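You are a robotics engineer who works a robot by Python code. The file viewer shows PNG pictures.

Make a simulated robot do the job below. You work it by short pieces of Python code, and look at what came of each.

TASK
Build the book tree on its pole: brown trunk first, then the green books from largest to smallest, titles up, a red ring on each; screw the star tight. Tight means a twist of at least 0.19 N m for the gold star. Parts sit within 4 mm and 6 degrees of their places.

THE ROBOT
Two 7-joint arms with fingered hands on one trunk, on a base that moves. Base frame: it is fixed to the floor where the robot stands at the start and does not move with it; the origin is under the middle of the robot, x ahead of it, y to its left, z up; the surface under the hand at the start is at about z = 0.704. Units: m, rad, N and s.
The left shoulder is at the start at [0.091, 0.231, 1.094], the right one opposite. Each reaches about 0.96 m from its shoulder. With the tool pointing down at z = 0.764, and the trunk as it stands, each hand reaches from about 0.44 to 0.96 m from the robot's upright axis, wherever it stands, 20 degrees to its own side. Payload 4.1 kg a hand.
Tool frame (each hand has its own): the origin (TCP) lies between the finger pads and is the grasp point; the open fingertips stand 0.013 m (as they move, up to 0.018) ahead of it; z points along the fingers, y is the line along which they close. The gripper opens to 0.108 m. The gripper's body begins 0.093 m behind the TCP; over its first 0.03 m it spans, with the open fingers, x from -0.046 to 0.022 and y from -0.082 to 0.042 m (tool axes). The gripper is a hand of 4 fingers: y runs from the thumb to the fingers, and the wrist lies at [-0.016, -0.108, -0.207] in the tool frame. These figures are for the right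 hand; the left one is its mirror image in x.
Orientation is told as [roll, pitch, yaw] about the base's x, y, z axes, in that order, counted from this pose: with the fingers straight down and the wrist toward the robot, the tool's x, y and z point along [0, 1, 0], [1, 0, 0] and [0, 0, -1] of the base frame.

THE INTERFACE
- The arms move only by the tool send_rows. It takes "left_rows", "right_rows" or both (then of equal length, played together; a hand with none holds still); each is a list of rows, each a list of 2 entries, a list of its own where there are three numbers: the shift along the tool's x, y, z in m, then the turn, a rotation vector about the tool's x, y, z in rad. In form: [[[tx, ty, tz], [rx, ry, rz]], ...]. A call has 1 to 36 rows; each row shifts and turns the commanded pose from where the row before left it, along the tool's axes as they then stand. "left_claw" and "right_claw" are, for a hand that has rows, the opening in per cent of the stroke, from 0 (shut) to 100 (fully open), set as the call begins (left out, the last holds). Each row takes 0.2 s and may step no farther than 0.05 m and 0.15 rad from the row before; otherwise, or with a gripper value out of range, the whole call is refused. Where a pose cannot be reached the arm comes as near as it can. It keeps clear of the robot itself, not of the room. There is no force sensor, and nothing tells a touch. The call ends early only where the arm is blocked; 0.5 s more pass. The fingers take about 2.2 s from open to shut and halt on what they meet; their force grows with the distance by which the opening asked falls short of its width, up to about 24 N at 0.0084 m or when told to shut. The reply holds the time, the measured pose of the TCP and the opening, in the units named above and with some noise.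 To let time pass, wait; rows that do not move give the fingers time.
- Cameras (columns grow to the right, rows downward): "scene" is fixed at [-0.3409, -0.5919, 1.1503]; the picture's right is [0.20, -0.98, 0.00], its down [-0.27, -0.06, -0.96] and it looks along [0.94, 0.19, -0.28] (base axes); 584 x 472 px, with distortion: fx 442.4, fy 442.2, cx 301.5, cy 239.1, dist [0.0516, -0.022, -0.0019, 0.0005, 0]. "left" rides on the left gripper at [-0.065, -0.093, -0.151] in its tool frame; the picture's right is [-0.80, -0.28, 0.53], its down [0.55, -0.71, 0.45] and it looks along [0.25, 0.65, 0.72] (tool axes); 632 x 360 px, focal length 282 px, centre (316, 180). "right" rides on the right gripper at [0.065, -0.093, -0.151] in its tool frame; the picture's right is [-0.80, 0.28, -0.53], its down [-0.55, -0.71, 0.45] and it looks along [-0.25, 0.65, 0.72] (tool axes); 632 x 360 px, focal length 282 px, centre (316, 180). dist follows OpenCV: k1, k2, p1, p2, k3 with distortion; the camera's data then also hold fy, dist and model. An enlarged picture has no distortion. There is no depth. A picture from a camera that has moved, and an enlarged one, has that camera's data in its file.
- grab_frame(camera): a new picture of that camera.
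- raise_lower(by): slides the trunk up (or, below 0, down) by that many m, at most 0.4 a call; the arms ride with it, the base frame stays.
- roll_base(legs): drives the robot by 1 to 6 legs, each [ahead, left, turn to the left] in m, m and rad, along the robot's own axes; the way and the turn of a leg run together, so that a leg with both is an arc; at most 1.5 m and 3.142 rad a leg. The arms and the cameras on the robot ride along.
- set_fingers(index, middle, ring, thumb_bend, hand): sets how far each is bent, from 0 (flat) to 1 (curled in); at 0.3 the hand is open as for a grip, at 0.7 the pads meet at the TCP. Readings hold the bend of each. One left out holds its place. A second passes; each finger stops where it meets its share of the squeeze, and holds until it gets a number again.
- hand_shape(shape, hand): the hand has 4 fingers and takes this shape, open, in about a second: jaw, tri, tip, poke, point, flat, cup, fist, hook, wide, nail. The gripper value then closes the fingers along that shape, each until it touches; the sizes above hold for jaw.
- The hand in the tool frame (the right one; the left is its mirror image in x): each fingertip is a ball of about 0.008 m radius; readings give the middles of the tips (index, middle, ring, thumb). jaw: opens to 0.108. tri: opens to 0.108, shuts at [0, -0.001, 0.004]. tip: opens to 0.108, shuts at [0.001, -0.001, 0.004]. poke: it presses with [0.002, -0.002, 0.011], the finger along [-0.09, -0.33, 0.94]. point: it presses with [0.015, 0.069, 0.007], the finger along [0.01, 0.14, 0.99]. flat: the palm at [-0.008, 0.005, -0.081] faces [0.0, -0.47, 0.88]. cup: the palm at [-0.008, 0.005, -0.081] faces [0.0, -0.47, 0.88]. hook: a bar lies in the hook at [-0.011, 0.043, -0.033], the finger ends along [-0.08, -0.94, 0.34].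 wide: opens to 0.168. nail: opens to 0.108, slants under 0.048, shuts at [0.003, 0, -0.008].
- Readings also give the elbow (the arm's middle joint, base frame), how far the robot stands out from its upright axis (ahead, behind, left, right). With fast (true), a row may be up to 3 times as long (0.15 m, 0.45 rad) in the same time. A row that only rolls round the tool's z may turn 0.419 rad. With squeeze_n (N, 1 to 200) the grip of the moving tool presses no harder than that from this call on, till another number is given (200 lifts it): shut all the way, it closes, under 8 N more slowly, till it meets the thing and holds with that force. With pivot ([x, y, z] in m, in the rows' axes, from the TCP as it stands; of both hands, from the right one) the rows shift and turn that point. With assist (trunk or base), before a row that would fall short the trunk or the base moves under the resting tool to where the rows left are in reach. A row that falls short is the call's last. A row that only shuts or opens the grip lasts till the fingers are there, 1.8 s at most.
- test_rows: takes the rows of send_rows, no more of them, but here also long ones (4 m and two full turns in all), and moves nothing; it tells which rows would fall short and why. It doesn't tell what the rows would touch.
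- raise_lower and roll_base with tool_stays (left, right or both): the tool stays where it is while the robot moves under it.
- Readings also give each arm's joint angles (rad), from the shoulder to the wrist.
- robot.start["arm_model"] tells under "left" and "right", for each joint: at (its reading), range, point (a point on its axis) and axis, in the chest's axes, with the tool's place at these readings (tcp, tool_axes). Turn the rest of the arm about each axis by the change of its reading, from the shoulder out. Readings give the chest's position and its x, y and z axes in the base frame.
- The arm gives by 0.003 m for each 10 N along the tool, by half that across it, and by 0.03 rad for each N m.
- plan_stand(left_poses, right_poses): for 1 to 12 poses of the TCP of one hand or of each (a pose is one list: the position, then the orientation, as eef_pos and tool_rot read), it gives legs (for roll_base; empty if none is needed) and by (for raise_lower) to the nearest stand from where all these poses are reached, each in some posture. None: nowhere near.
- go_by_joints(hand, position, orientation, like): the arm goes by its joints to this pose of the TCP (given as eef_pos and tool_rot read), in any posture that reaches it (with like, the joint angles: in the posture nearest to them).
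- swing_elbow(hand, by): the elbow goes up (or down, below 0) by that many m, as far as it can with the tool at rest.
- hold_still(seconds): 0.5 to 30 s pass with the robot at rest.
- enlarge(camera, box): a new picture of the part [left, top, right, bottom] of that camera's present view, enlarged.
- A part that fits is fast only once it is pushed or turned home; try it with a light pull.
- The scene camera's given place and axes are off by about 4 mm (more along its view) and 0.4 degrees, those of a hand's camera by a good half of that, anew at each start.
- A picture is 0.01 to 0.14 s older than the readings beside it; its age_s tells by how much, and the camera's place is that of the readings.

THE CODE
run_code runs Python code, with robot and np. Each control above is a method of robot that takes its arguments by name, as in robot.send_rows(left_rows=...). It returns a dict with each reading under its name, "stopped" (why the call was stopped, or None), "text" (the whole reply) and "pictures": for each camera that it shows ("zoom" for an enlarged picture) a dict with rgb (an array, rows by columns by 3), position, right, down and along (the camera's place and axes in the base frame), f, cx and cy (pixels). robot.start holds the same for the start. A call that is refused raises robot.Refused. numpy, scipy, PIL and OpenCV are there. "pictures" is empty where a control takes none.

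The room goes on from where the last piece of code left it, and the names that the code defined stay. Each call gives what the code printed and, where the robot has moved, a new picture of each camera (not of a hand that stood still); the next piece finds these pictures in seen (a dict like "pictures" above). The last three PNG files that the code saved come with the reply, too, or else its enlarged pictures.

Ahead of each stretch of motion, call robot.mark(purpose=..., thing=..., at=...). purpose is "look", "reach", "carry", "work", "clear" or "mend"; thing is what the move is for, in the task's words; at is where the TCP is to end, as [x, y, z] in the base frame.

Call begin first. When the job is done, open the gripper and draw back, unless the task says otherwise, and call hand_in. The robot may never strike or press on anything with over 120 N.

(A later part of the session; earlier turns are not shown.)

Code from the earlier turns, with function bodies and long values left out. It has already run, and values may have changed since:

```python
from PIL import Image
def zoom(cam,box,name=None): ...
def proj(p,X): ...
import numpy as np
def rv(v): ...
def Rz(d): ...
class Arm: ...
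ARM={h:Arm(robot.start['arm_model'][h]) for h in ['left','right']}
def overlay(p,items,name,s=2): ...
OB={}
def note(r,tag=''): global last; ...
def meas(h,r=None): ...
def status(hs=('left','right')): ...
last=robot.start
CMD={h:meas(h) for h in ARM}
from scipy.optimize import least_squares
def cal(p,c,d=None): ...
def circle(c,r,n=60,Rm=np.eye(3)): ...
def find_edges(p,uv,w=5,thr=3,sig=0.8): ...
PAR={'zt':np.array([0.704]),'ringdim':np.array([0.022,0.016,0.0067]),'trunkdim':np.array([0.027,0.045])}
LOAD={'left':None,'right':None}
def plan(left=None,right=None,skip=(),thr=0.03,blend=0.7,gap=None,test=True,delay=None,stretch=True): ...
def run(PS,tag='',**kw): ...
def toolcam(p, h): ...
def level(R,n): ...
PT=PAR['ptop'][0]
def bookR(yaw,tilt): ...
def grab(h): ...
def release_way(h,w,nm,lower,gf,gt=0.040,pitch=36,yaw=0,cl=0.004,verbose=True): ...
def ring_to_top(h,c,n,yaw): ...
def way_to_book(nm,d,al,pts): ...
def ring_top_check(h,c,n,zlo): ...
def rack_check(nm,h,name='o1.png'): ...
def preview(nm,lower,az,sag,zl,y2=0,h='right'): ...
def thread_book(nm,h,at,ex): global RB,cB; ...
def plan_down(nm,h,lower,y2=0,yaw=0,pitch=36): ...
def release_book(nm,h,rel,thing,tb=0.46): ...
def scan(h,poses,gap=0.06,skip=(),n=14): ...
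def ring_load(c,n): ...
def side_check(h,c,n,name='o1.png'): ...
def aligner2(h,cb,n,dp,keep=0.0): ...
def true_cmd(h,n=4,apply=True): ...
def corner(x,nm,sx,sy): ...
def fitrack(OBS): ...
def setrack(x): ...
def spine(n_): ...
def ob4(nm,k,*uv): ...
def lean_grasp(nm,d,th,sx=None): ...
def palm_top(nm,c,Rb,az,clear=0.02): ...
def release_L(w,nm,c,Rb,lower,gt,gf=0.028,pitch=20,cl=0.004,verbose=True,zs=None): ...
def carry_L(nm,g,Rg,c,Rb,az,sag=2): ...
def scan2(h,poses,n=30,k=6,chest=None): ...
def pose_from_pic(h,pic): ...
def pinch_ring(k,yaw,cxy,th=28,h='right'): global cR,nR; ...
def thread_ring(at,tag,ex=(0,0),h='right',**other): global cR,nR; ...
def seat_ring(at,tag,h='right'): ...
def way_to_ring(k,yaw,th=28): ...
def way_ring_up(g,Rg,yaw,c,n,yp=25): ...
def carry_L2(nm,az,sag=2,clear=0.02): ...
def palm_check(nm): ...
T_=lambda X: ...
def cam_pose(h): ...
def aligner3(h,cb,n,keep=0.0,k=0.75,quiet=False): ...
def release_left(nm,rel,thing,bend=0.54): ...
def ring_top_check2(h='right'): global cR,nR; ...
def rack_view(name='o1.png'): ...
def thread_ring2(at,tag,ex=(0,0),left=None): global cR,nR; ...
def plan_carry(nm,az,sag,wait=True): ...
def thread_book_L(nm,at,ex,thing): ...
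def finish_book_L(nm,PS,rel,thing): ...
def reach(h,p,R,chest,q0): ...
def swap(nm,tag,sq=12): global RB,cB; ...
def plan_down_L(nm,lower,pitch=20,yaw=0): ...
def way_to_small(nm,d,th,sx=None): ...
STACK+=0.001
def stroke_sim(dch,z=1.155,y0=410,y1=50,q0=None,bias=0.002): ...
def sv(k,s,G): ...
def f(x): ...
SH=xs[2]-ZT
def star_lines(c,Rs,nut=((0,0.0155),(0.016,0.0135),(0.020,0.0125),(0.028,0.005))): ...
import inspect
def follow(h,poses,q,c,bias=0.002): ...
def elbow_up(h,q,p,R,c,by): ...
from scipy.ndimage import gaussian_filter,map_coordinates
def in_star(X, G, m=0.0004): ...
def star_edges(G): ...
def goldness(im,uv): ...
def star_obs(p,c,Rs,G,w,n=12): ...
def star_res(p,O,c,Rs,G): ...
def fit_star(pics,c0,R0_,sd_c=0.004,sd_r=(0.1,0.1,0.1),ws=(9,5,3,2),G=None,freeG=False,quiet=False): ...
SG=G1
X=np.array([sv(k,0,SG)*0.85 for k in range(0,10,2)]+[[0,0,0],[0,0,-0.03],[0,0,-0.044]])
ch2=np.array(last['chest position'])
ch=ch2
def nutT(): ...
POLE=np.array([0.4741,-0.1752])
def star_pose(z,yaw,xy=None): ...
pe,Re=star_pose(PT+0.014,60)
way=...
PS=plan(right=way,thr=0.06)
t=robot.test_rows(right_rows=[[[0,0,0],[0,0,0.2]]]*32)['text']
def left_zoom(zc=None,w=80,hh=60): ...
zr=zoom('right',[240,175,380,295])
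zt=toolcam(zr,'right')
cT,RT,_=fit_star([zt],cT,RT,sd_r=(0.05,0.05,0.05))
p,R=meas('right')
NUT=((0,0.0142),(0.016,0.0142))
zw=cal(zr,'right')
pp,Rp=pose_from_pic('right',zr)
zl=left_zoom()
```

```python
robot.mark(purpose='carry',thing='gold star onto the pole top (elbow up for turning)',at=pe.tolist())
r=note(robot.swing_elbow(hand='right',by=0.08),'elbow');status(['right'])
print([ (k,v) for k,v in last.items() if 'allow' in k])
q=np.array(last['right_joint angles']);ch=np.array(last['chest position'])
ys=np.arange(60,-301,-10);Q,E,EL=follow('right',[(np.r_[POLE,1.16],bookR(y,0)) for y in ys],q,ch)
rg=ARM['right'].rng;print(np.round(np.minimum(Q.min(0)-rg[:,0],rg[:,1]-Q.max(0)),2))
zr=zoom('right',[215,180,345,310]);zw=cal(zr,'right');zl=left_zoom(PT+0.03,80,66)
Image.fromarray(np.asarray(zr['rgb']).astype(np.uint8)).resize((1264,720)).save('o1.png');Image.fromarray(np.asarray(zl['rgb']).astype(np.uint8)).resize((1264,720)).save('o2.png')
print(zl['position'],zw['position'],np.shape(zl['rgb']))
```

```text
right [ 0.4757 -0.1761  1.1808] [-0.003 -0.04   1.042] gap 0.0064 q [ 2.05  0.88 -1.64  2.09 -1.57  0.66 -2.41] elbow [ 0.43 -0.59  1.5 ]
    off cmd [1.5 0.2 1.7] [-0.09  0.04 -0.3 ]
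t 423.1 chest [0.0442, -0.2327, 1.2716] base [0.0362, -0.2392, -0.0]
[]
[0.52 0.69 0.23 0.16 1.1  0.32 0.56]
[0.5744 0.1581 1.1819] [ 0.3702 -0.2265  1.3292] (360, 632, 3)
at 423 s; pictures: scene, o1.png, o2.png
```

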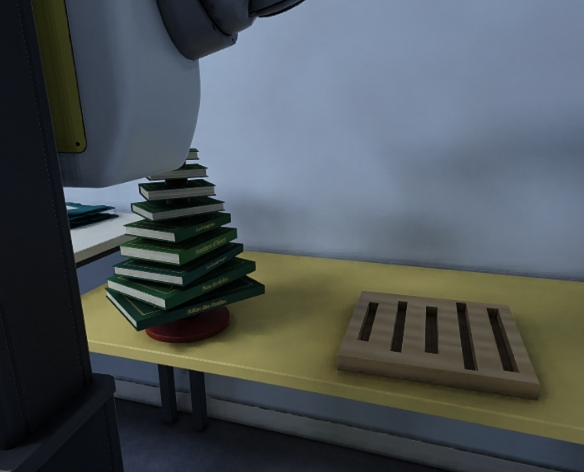

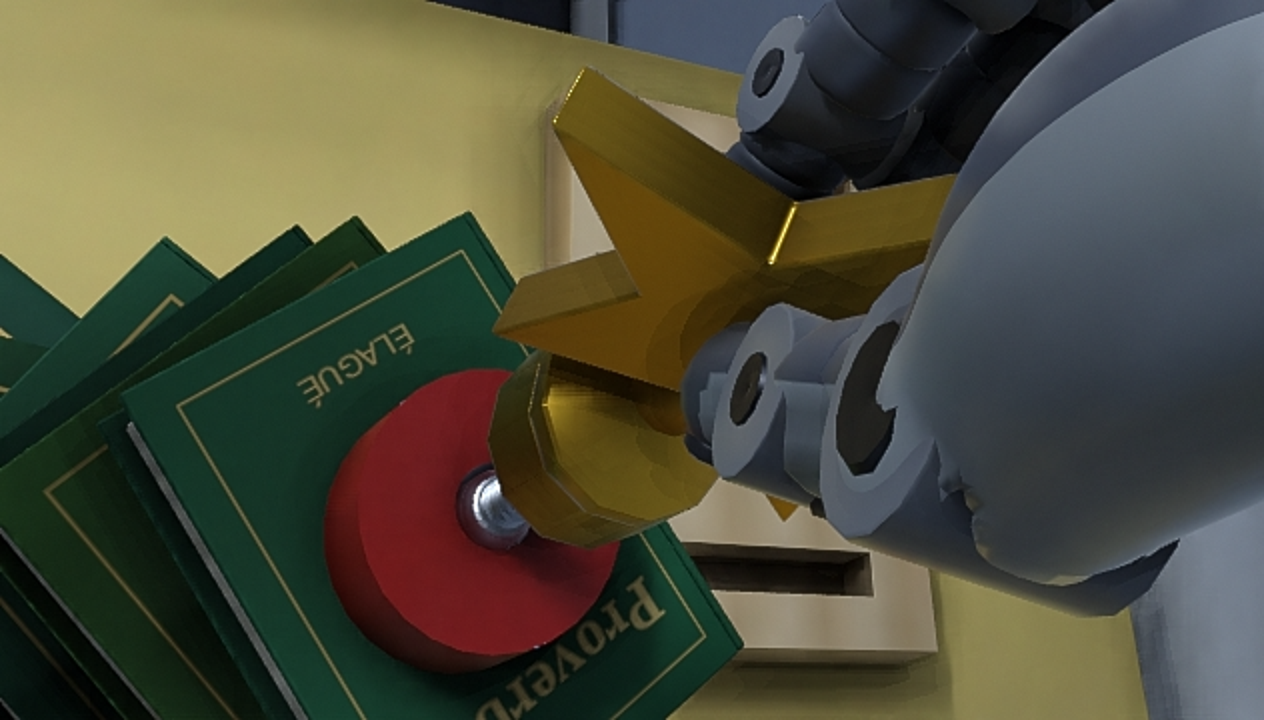

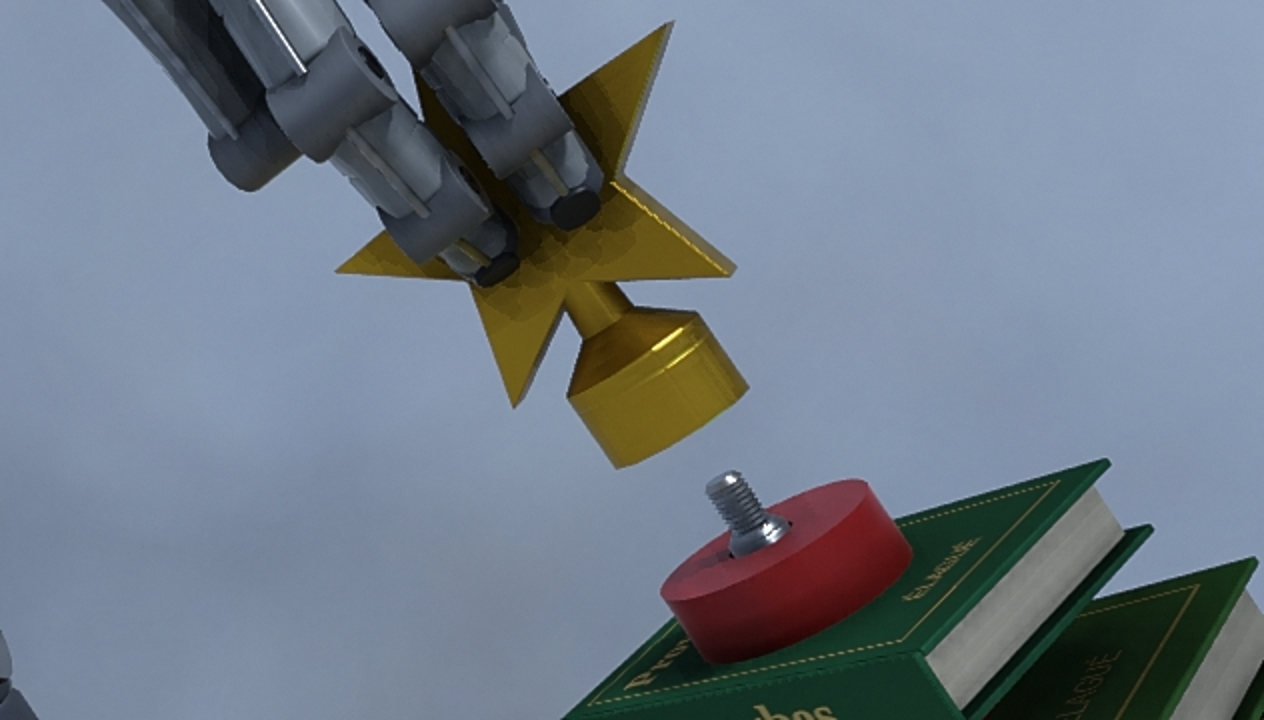

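```python
from scipy.spatial import ConvexHull
def hull_uv(p,c,Rs,prof,n=48):
    uv=np.vstack([proj(p,circle(c+Rs@[0,0,h_],r_,n+1,Rs)[:-1]) for h_,r_ in prof]);return uv[ConvexHull(uv).vertices]
def hull_sd(H,e):
    t=np.roll(H,-1,0)-H;L=np.linalg.norm(t,axis=1);t=t/L[:,None];n=np.c_[t[:,1],-t[:,0]];return ((e[:,None]-H[None])*n[None]).sum(2).max(1)
def resamp(H,step=3):
    H=np.vstack([H,H[:1]]);s=np.r_[0,np.cumsum(np.linalg.norm(np.diff(H,axis=0),axis=1))];t=np.arange(0,s[-1],step);return np.c_[np.interp(t,s,H[:,0]),np.interp(t,s,H[:,1])]
def col(im,uv): return np.stack([map_coordinates(im[...,k],[uv[:,1],uv[:,0]],order=1,mode='nearest') for k in range(3)],1)+1
def is_red(V): return (V[:,0]>V[:,1]*1.7)&(V[:,0]>V[:,2]*1.5)&(V[:,2]>V[:,1]*0.6)
def is_gold(V): return (V[:,0]>V[:,1]*0.85)&(V[:,2]<V[:,1]*0.5)&(V[:,1]>V[:,0]*0.45)
def hull_obs(p,H,w,test):
    im=gaussian_filter(np.asarray(p['rgb'],float),(0.8,0.8,0));e=find_edges(p,resamp(H),w,thr=4)
    if len(e)==0: return np.zeros((0,2))
    d=e-H.mean(0);d/=np.linalg.norm(d,axis=1)[:,None];return e[test(col(im,e-3*d),col(im,e+3*d))]
NP=np.array([0.0147,0.0175])
def nut_prof(N): return ((0,N[0]),(N[1],N[0]),(0.0275,0.0055))
RINGP=((0,0.0219),(0.016,0.0219));STUBP=((-0.012,0.0039),(-0.001,0.0039),(0,0.003))
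def shifted(p,d): q=dict(p);q['position']=np.array(p['position'])+d;return q
RO=np.zeros(2)
def joint_fit(pics,c0,R0_,ws=(10,6,3,2),freeN=False,stub=True,names=None,sd_r=0.08,sd_c=0.01,sd_ro=0.0004):
    # pics: {cam: calibrated picture}; returns the star's centre and axes in the frame where the pole is at POLE
    K=list(pics);x=np.zeros(10+3*len(K));x[6:8]=RO;I=np.eye(3)
    def un(x):
        c=c0+x[:3];Rs=R0_@rv(x[3:6]);return c,Rs,c-Rs[:,2]*SH,np.r_[POLE+x[6:8],STACK-0.016],NP+x[8:10],{k:shifted(pics[k],x[10+3*i:13+3*i]) for i,k in enumerate(K)}
    for w in ws:
        c,Rs,nb,rb,N,P=un(x);O={}
        for k,p in P.items():
            O[k]=dict(s=star_obs(p,c,Rs,SG,w),n=hull_obs(p,hull_uv(p,nb,Rs,nut_prof(N)),w,lambda a,b:is_gold(a)&~is_gold(b)),r=hull_obs(p,hull_uv(p,rb,I,RINGP),w,lambda a,b:is_red(a)&~is_red(b)&~is_gold(b)))
            O[k]['t']=hull_obs(p,hull_uv(p,np.r_[POLE,PT],I,STUBP),w,lambda a,b:~is_red(a)&~is_gold(a)&~is_gold(b)) if stub and k=='left' else np.zeros((0,2))
        def parts(x):
            c,Rs,nb,rb,N,P=un(x);out={}
            for k,p in P.items():
                out[k,'s']=star_res(p,O[k]['s'],c,Rs,SG);out[k,'n']=hull_sd(hull_uv(p,nb,Rs,nut_prof(N)),O[k]['n']);out[k,'r']=hull_sd(hull_uv(p,rb,I,RINGP),O[k]['r']);out[k,'t']=hull_sd(hull_uv(p,np.r_[POLE,PT],I,STUBP),O[k]['t'])
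            return out
        def f(x): return np.concatenate(list(parts(x).values())+[x[:3]/sd_c,x[3:6]/sd_r,(x[6:8]-RO)/sd_ro*3,x[8:10]/(0.002 if freeN else 1e-6),x[10:]/0.0015*3])
        x=least_squares(f,x,loss='soft_l1',f_scale=max(0.6,w/6),x_scale=np.r_[[1e-3]*3,[1e-2]*3,[1e-3]*(len(x)-6)]).x
    c,Rs,nb,rb,N,P=un(x)
    print({k[0][0]+k[1]:(int((np.abs(v)<1).sum()),len(v)) for k,v in parts(x).items()})
    print('socket mouth - tip (mm)',np.round((nb-np.r_[POLE,PT])*1000,2),'tilt xy deg',np.round(np.degrees(Rs[:2,2]),2),'yaw %.1f'%np.degrees(np.arctan2(Rs[1,0],Rs[0,0])),'ring off',np.round(x[6:8]*1000,2),'N',np.round(N*1000,2),'cams',np.round(x[10:]*1000,1))
    for k,nm in (names or {}).items():
        overlay(P[k],star_lines(c,Rs,nut=nut_prof(N))+[('line',circle(rb+[0,0,h_],r_),(255,255,255)) for h_,r_ in RINGP+((0.016,0.0067),)]+[('line',circle(np.r_[POLE,PT+h_],r_),(255,0,255)) for h_,r_ in STUBP[::2]],nm,2)
    return dict(c=c,R=Rs,nb=nb,N=N,ro=x[6:8],d={k:x[10+3*i:13+3*i] for i,k in enumerate(K)})
pp,Rp=pose_from_pic('right',zr)
F=joint_fit({'left':zl,'right':zw},pp+Rp@cT,Rp@RT,freeN=True,names={'right':'o1.png','left':'o2.png'})
```

```text
{'ls': (42, 48), 'ln': (49, 53), 'lr': (88, 90), 'lt': (25, 29), 'rs': (52, 60), 'rn': (51, 53), 'rr': (119, 119), 'rt': (0, 0)}
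socket mouth - tip (mm) [ 1.12  1.37 13.26] tilt xy deg [ 0.49 -1.16] yaw 59.4 ring off [ 0.03 -0.08] N [14.52 17.77] cams [ 1.5  1.7 -0.6 -0.5 -1.6 -3. ]
at 423 s; pictures: o1.png, o2.png
```

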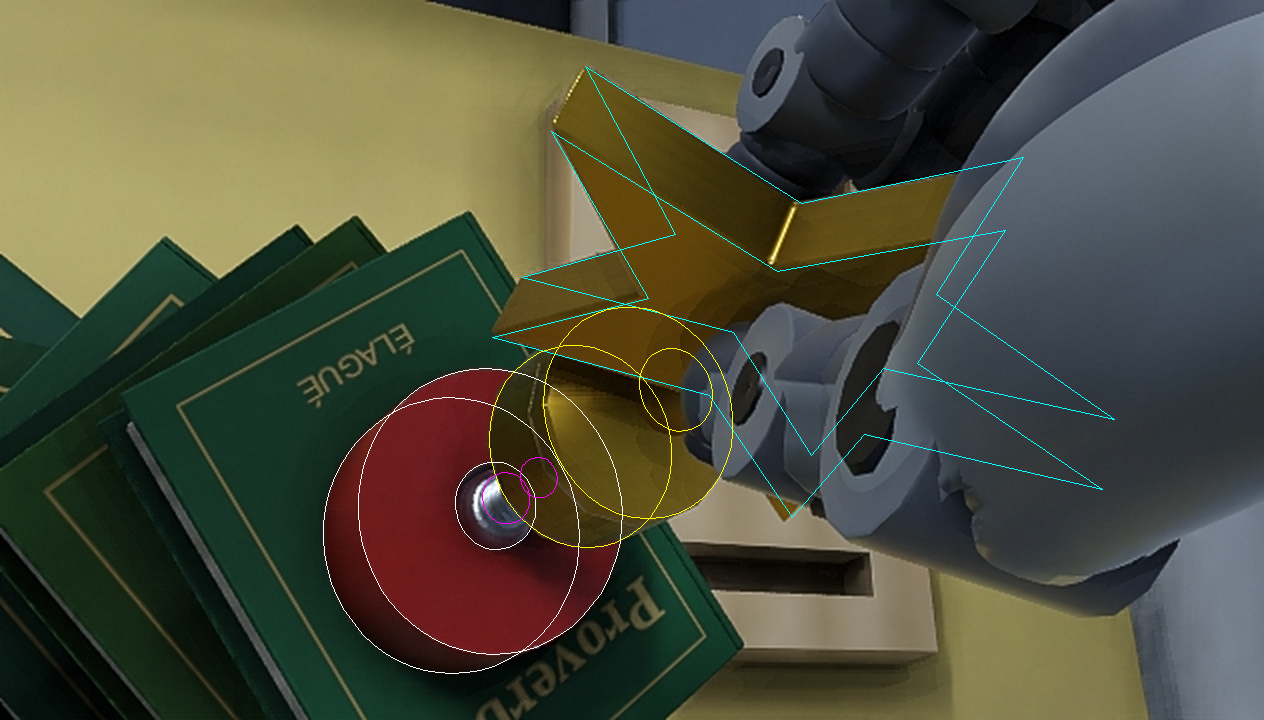

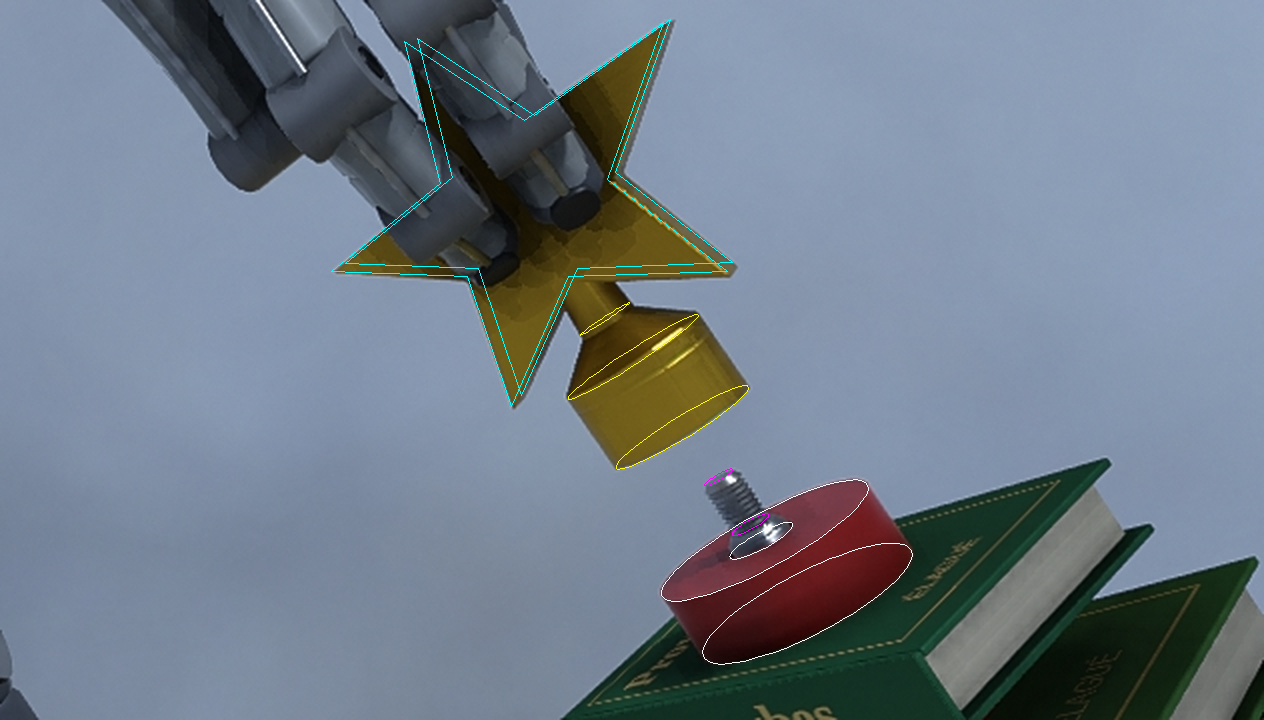

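```python
def joint_fit(pics,c0,R0_,ws=(10,6,3,2),freeN=False,stub=True,names=None,sd_r=0.08,sd_c=0.01,sd_ro=0.0004,quiet=False):
    K=list(pics);x=np.zeros(14+3*len(K));x[6:8]=RO;I=np.eye(3)
    def un(x):
        c=c0+x[:3];Rs=R0_@rv(x[3:6]);return c,Rs,c-Rs[:,2]*(SH+x[13]),np.r_[POLE+x[6:8],STACK-0.016],NP+x[8:10],SG+x[10:13],{k:shifted(pics[k],x[14+3*i:17+3*i]) for i,k in enumerate(K)}
    for w in ws:
        c,Rs,nb,rb,N,G,P=un(x);O={}
        for k,p in P.items():
            O[k]=dict(s=star_obs(p,c,Rs,G,w),n=hull_obs(p,hull_uv(p,nb,Rs,nut_prof(N)),w,lambda a,b:is_gold(a)&~is_gold(b)),r=hull_obs(p,hull_uv(p,rb,I,RINGP),w,lambda a,b:is_red(a)&~is_red(b)&~is_gold(b)))
            O[k]['t']=hull_obs(p,hull_uv(p,np.r_[POLE,PT],I,STUBP),w,lambda a,b:~is_red(a)&~is_gold(a)&~is_gold(b)) if stub and k=='left' else np.zeros((0,2))
        def parts(x):
            c,Rs,nb,rb,N,G,P=un(x);out={}
            for k,p in P.items():
                out[k,'s']=star_res(p,O[k]['s'],c,Rs,G);out[k,'n']=hull_sd(hull_uv(p,nb,Rs,nut_prof(N)),O[k]['n']);out[k,'r']=hull_sd(hull_uv(p,rb,I,RINGP),O[k]['r']);out[k,'t']=hull_sd(hull_uv(p,np.r_[POLE,PT],I,STUBP),O[k]['t'])
            return out
        def f(x): return np.concatenate(list(parts(x).values())+[x[:3]/sd_c,x[3:6]/sd_r,(x[6:8]-RO)/sd_ro*3,x[8:14]/(0.002 if freeN else 1e-6),x[14:]/0.0015*3])
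        x=least_squares(f,x,loss='soft_l1',f_scale=max(0.6,w/6),x_scale=np.r_[[1e-3]*3,[1e-2]*3,[1e-3]*(len(x)-6)]).x
    c,Rs,nb,rb,N,G,P=un(x)
    if not quiet: print({k[0][0]+k[1]:(int((np.abs(v)<1).sum()),len(v)) for k,v in parts(x).items()})
    print('mouth - tip (mm)',np.round((nb-np.r_[POLE,PT])*1000,2),'tilt',np.round(np.degrees(Rs[:2,2]),2),'yaw %.1f'%np.degrees(np.arctan2(Rs[1,0],Rs[0,0])),'ring',np.round(x[6:8]*1000,2),'cams',np.round(x[14:]*1000,1))
    for k,nm in (names or {}).items():
        L=[('line',np.array([c+Rs@sv(j,s_,G) for j in range(11)])) for s_ in(-1,1)]+[('line',circle(nb+Rs@[0,0,h_],r_,40,Rs),(255,255,0)) for h_,r_ in nut_prof(N)]
        overlay(P[k],L+[('line',circle(rb+[0,0,h_],r_),(255,255,255)) for h_,r_ in RINGP]+([('line',circle(np.r_[POLE,PT+h_],r_),(255,0,255)) for h_,r_ in STUBP[::2]] if stub else []),nm,2)
    return dict(c=c,R=Rs,nb=nb,N=N,G=G,SH=SH+x[13],ro=x[6:8],d={k:x[14+3*i:17+3*i] for i,k in enumerate(K)})
F=joint_fit({'left':zl,'right':zw},F['c'],F['R'],freeN=True,ws=(6,4,3,2),names={'right':'o1.png','left':'o2.png'})
print(F['N'],F['G'],F['SH'])
NP=F['N'];SG=F['G'];SH=F['SH'];RO=F['ro']
for i in range(2):
    zr=zoom('right',[215,180,345,310]);zw=cal(zr,'right');zl=left_zoom(PT+0.03,80,66)
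    F=joint_fit({'left':zl,'right':zw},F['c'],F['R'],ws=(14,8,4,2))
    pp,Rp=pose_from_pic('right',zr);cT=Rp.T@(F['c']-pp-F['d']['right']);RT=Rp.T@F['R'];print(np.round(cT*1000,1),RT[:,2],np.round(nutT()*1000,1))
```

```text
{'ls': (44, 47), 'ln': (54, 55), 'lr': (90, 91), 'lt': (22, 26), 'rs': (17, 19), 'rn': (49, 54), 'rr': (119, 119), 'rt': (0, 0)}
mouth - tip (mm) [ 1.27  1.64 12.77] tilt [-0.62 -3.34] yaw 61.9 ring [-0.02 -0.02] cams [ 1.   0.1 -1.1 -0.6 -1.5 -2.9]
[0.0144 0.0179] [0.0415 0.0177 0.0112] 0.05563467369503014
{'ls': (40, 40), 'ln': (41, 51), 'lr': (90, 90), 'lt': (18, 25), 'rs': (11, 15), 'rn': (34, 41), 'rr': (119, 119), 'rt': (0, 0)}
mouth - tip (mm) [ 1.58  2.41 12.23] tilt [-1.94 -6.95] yaw 65.6 ring [-0.03 -0.  ] cams [ 0.5 -1.4 -1.6 -0.6 -1.5 -2.9]
[ 0.  -4.6  2. ] [-0.0349 -0.0801 -0.9962] [ 1.9 -0.1 57.4]
{'ls': (51, 51), 'ln': (35, 44), 'lr': (89, 89), 'lt': (17, 24), 'rs': (10, 11), 'rn': (35, 43), 'rr': (120, 120), 'rt': (0, 0)}
mouth - tip (mm) [ 1.53  2.36 12.29] tilt [-1.64 -6.85] yaw 69.5 ring [-0.03 -0.  ] cams [ 0.6 -1.1 -1.5 -0.6 -1.5 -2.8]
[-0.2 -4.4  2. ] [-0.0384 -0.076  -0.9964] [ 1.9 -0.2 57.4]
at 423 s; pictures: o1.png, o2.png
```

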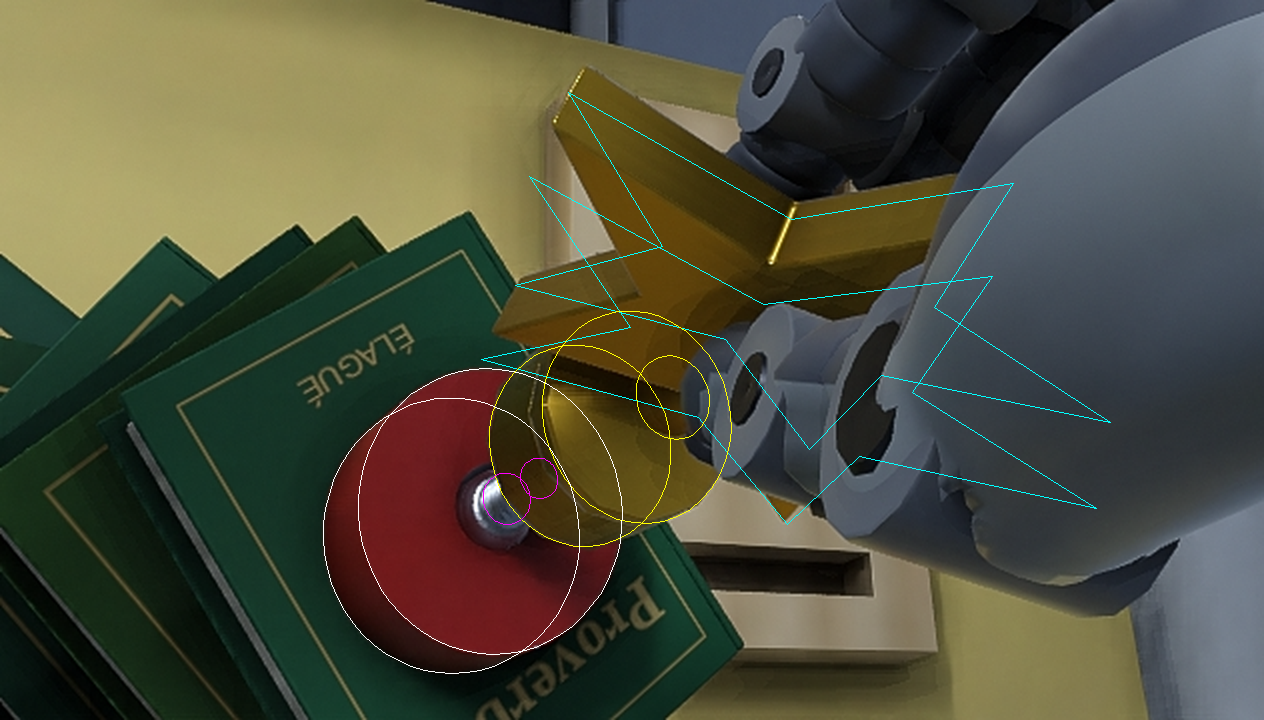

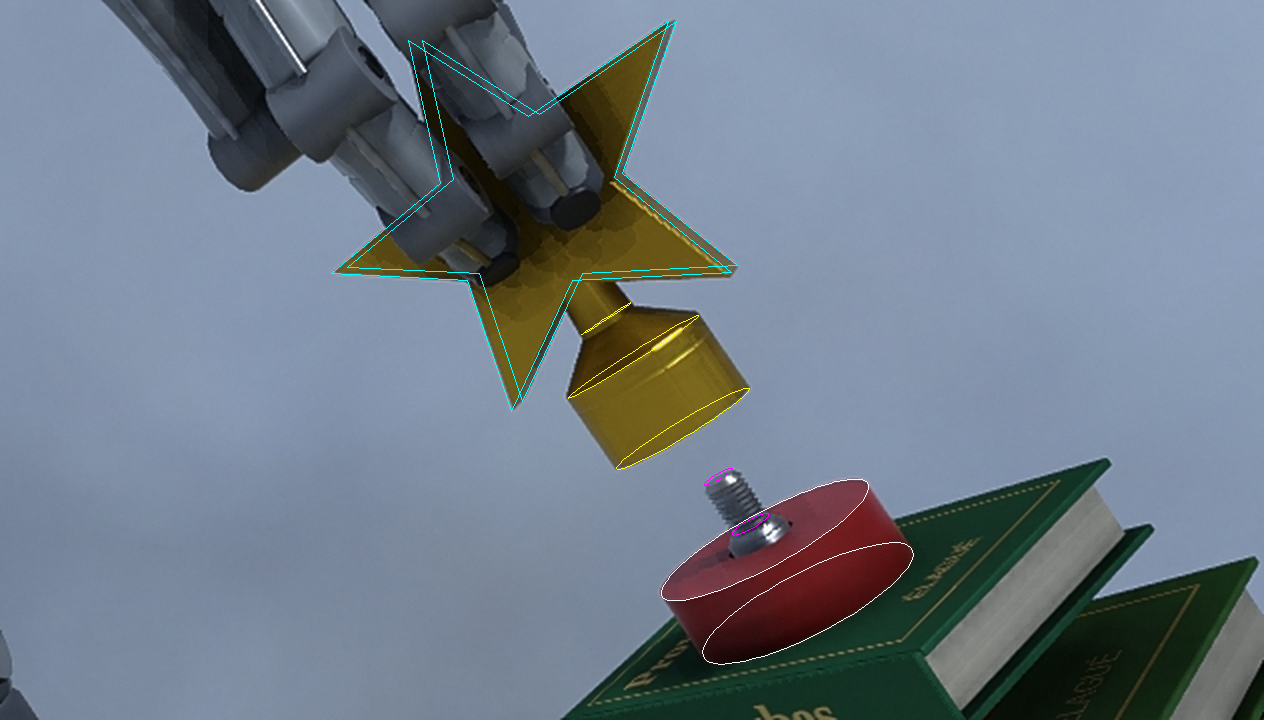

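```python
SG=np.array([0.0413,0.0173,0.00956]);SH=0.0558;NP=np.array([0.0145,0.0178]);RO=np.zeros(2)
def ring_cam(p,ws=(16,8,4,2)):
    d=np.zeros(3);rb=np.r_[POLE+RO,STACK-0.016];I=np.eye(3)
    for w in ws:
        e=hull_obs(shifted(p,d),hull_uv(shifted(p,d),rb,I,RINGP),w,lambda a,b:is_red(a)&~is_red(b)&~is_gold(b))
        d=least_squares(lambda d:np.r_[hull_sd(hull_uv(shifted(p,d),rb,I,RINGP),e),d/0.0015*3],d,loss='soft_l1',f_scale=max(0.6,w/6),x_scale=1e-3).x
    return d
src=inspect.getsource(joint_fit).replace("quiet=False):","quiet=False,d0=None):").replace("x[6:8]=RO;","x[6:8]=RO;x[14:]=np.concatenate([d0[k] for k in K]);")
exec(src);JF_SRC=src
def measure(zc=None,names={'right':'o1.png','left':'o2.png'},ws=(8,5,3,2),upd=True,**kw):
    global cT,RT,zl,zw,zr
    zr=zoom('right',[215,180,345,310]);zw=cal(zr,'right');zl=left_zoom(PT+0.03 if zc is None else zc,80,66);P={'left':zl,'right':zw};d0={k:ring_cam(P[k]) for k in P}
    pp,Rp=pose_from_pic('right',zr)
    F=joint_fit(P,pp+d0['right']+Rp@cT,Rp@RT,ws=ws,names=names,d0=d0,**kw)
    F['tcp']=pp+F['d']['right'];F['Rt']=Rp;F['cT']=Rp.T@(F['c']-F['tcp']);F['RT']=Rp.T@F['R']
    print('in hand',np.round(F['cT']*1000,1),'axis',F['RT'][:,2],'twist %.1f'%np.degrees(np.arctan2(-F['RT'][0,0],F['RT'][1,0])),'tcp-CMD',np.round((F['tcp']-CMD['right'][0])*1000,1))
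    if upd: cT,RT=F['cT'],F['RT']
    return F
cT=np.array([0.0006,0.001,0.002]);zz=np.array([-0.015,0.04,-1]);zz/=np.linalg.norm(zz);xx=np.array([-0.04,1,0.0]);xx-=zz*(xx@zz);xx/=np.linalg.norm(xx);RT=np.c_[xx,np.cross(zz,xx),zz]
F=measure(freeN=True);print(F['N'],F['G'],F['SH'])
NP=F['N'];SG=F['G'];SH=F['SH']
F=measure();F=measure()
```

```text
{'ls': (54, 54), 'ln': (47, 50), 'lr': (92, 92), 'lt': (18, 27), 'rs': (61, 65), 'rn': (54, 57), 'rr': (120, 120), 'rt': (0, 0)}
mouth - tip (mm) [ 1.19  1.45 13.25] tilt [ 0.41 -1.04] yaw 57.7 ring [-0.02 -0.01] cams [ 1.  -0.  -1.2 -0.6 -1.5 -2.8]
in hand [0.8 0.5 1.3] axis [-0.0183  0.0299 -0.9994] twist 2.0 tcp-CMD [ 1.8  0.6 -2. ]
[0.0146 0.0173] [0.0411 0.0178 0.0093] 0.05515242476378264
{'ls': (55, 55), 'ln': (48, 50), 'lr': (90, 90), 'lt': (19, 26), 'rs': (61, 65), 'rn': (52, 54), 'rr': (120, 120), 'rt': (0, 0)}
mouth - tip (mm) [ 1.21  1.45 13.25] tilt [ 0.4  -1.03] yaw 57.7 ring [-0.01 -0.01] cams [ 1.   0.  -1.2 -0.6 -1.5 -2.7]
in hand [0.8 0.6 1.3] axis [-0.018   0.0299 -0.9994] twist 2.0 tcp-CMD [ 1.8  0.6 -2. ]
{'ls': (55, 55), 'ln': (47, 49), 'lr': (91, 91), 'lt': (21, 26), 'rs': (62, 66), 'rn': (53, 55), 'rr': (120, 120), 'rt': (0, 0)}
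mouth - tip (mm) [ 1.2   1.46 13.25] tilt [ 0.41 -1.04] yaw 57.7 ring [-0.01 -0.01] cams [ 1.  -0.  -1.2 -0.6 -1.5 -2.8]
in hand [0.8 0.6 1.3] axis [-0.0182  0.0298 -0.9994] twist 2.0 tcp-CMD [ 1.8  0.6 -2. ]
at 423 s; pictures: o1.png, o2.png
```

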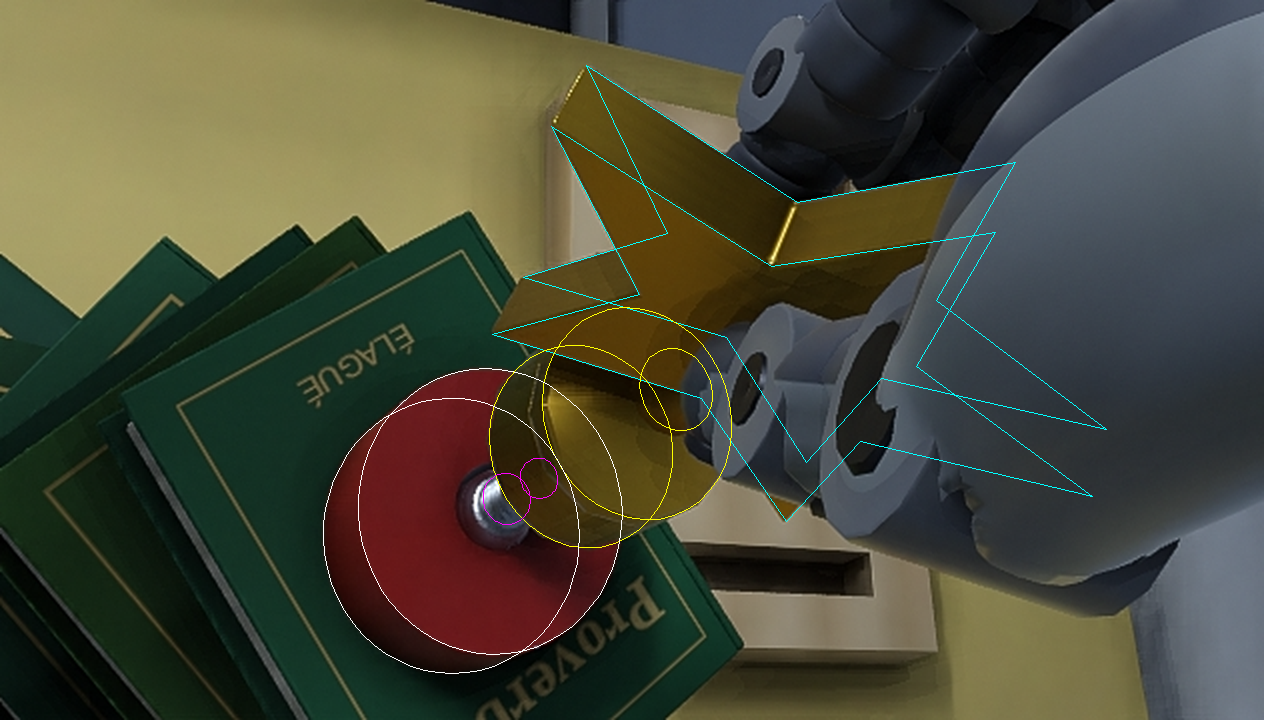

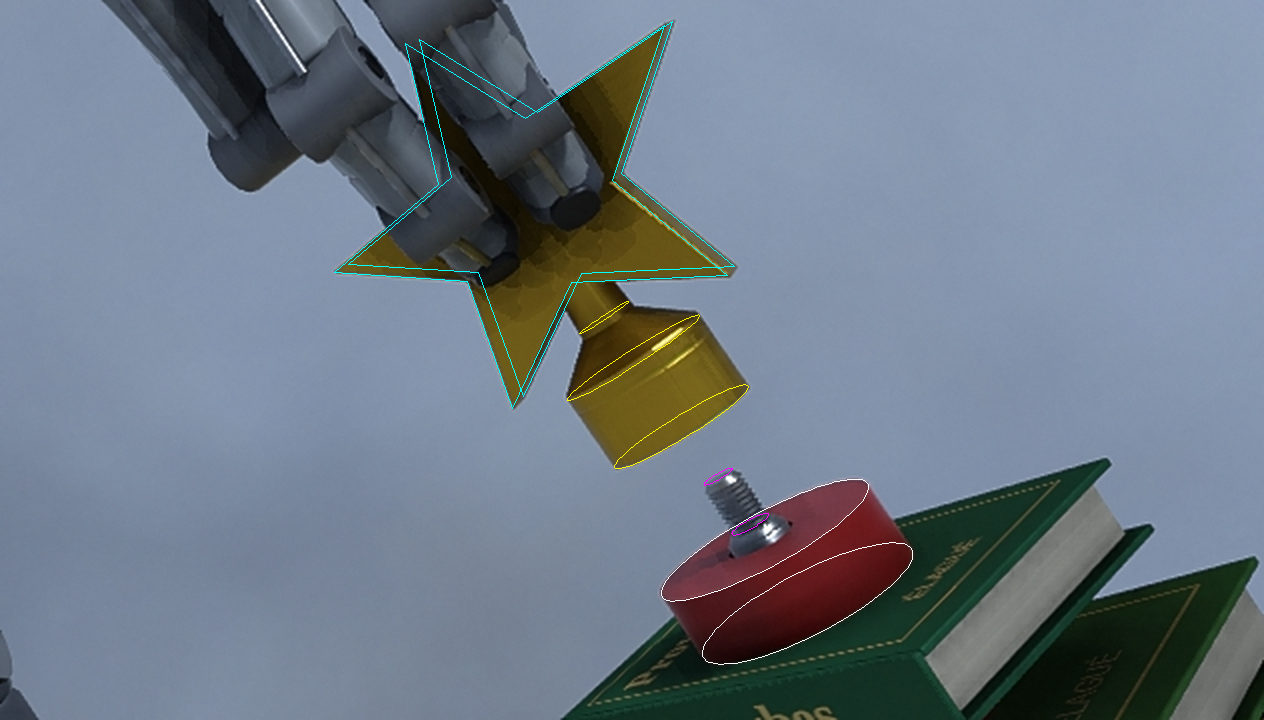

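```python
def mouth_to(F,h_,turn=0,k=1.0,C=None):
    pC,RC=C or CMD['right'];a=F['R'][:,2];w=np.cross(a,[0,0,1]);D=Rz(-turn)@rv(w*k)
    off=F['tcp']-pC
    tgt=np.r_[POLE+(1-k)*(F['nb'][:2]-POLE),PT+h_]
    return tgt+D@(F['tcp']-F['nb'])-off,D@RC
w=mouth_to(F,0.002)
PS=plan(right=[(w[0],w[1],0.1)],test=False,thr=0.0)
robot.mark(purpose='carry',thing='gold star onto the threaded tip',at=w[0].tolist())
r=run(PS,'starNear')
F=measure(PT+0.025)
```

```text
right 5 rows err 0.0000 margin 0.42 maxdq 0.01 end q [ 2.04  0.87 -1.65  2.1  -1.59  0.67 -2.41] elbow [ 0.43 -0.59  1.5 ]
     [('load', 'pole', -0.0, 4)]
arm-arm 0.136 at 4
right [ 0.4724 -0.1754  1.1683] [-0.022 -0.03   1.043] gap 0.0064 q [ 2.05  0.86 -1.65  2.1  -1.63  0.67 -2.36] elbow [ 0.43 -0.59  1.5 ]
    off cmd [-0.2  1.3  0.4] [-0.09 -0.21 -0.28]
t 424.6 chest [0.0442, -0.2326, 1.2715] base [0.0362, -0.2392, -0.0]
{'ls': (77, 77), 'ln': (48, 52), 'lr': (73, 73), 'lt': (16, 17), 'rs': (58, 63), 'rn': (47, 49), 'rr': (112, 112), 'rt': (0, 0)}
mouth - tip (mm) [0.27 0.63 0.41] tilt [-0.06  0.05] yaw 57.5 ring [-0.03  0.03] cams [ 0.9 -0.7 -1.7  1.2 -1.7 -1.9]
in hand [0.7 0.7 1.7] axis [-0.02    0.0323 -0.9993] twist 2.2 tcp-CMD [ 1.9  1.2 -3.2]
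at 425 s; pictures: scene, right, o1.png, o2.png
```

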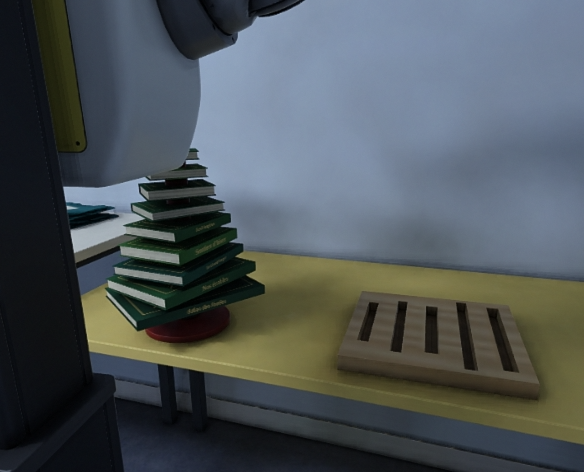

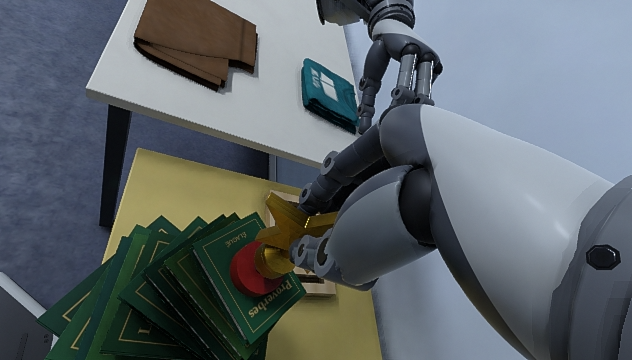

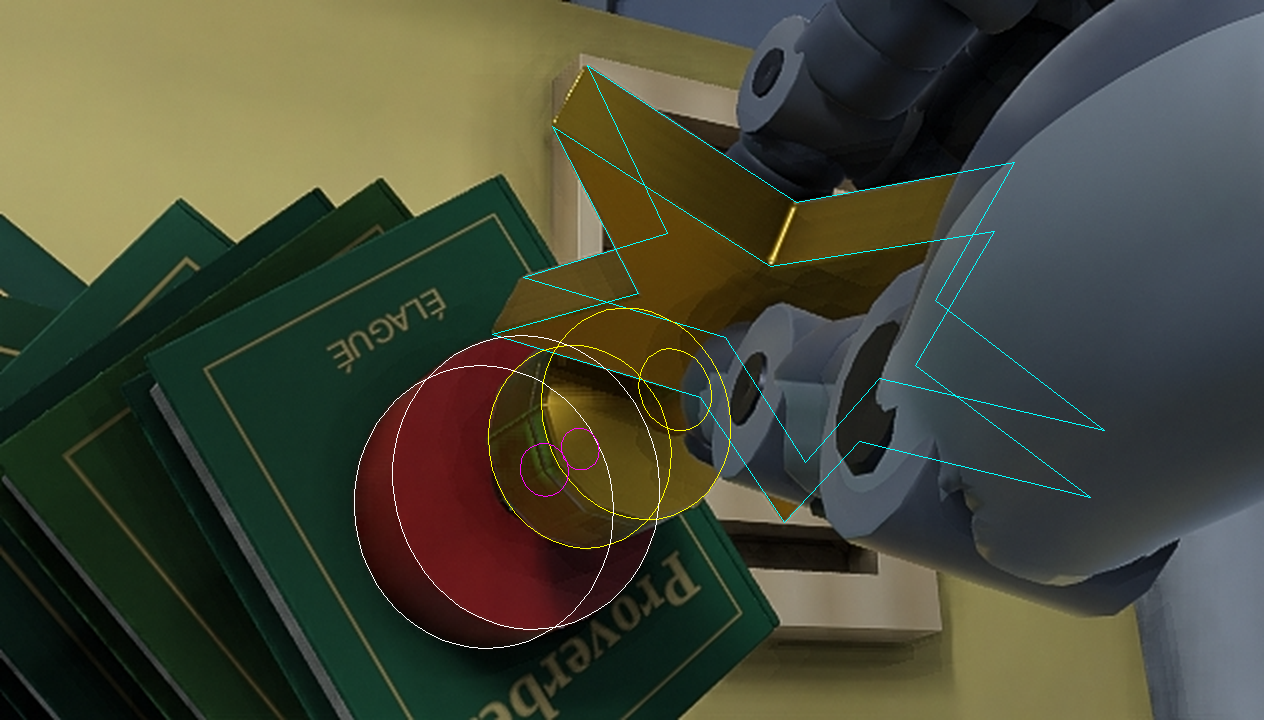

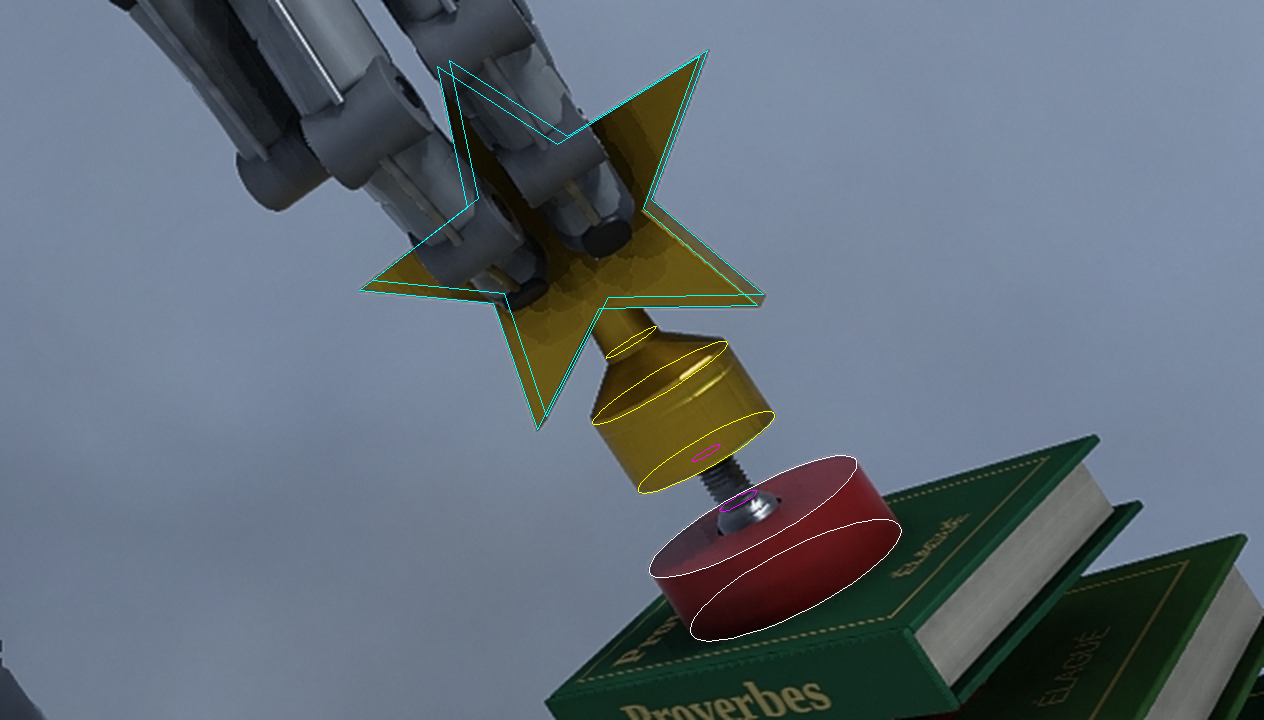

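```python
w=mouth_to(F,-0.0046)
w1=(np.r_[w[0][:2],CMD['right'][0][2]-0.0008],w[1]);w2=((w1[0]+w[0])/2,w[1])
r=run({'right':[w1,w2,w]},'starIn')
F=measure(PT+0.025,stub=False)
```

```text
right [ 0.471  -0.1764  1.164 ] [-0.02  -0.03   1.043] gap 0.0064 q [ 2.04  0.86 -1.65  2.11 -1.65  0.67 -2.34] elbow [ 0.43 -0.58  1.5 ]
    off cmd [-1.4  1.   1.1] [-0.08 -0.17 -0.28]
t 425.8 chest [0.0442, -0.2326, 1.2715] base [0.0362, -0.2392, -0.0]
{'ls': (76, 76), 'ln': (52, 55), 'lr': (75, 76), 'lt': (0, 0), 'rs': (60, 71), 'rn': (49, 51), 'rr': (105, 105), 'rt': (0, 0)}
mouth - tip (mm) [-0.94 -1.35 -3.96] tilt [-0.35 -0.15] yaw 57.2 ring [-0.05  0.04] cams [ 1.  -0.8 -1.6  1.2 -0.5 -2.1]
in hand [0.8 0.5 1.4] axis [-0.0159  0.0257 -0.9995] twist 2.4 tcp-CMD [ 0.8 -0.1 -2.9]
at 426 s; pictures: scene, right, o1.png, o2.png
```

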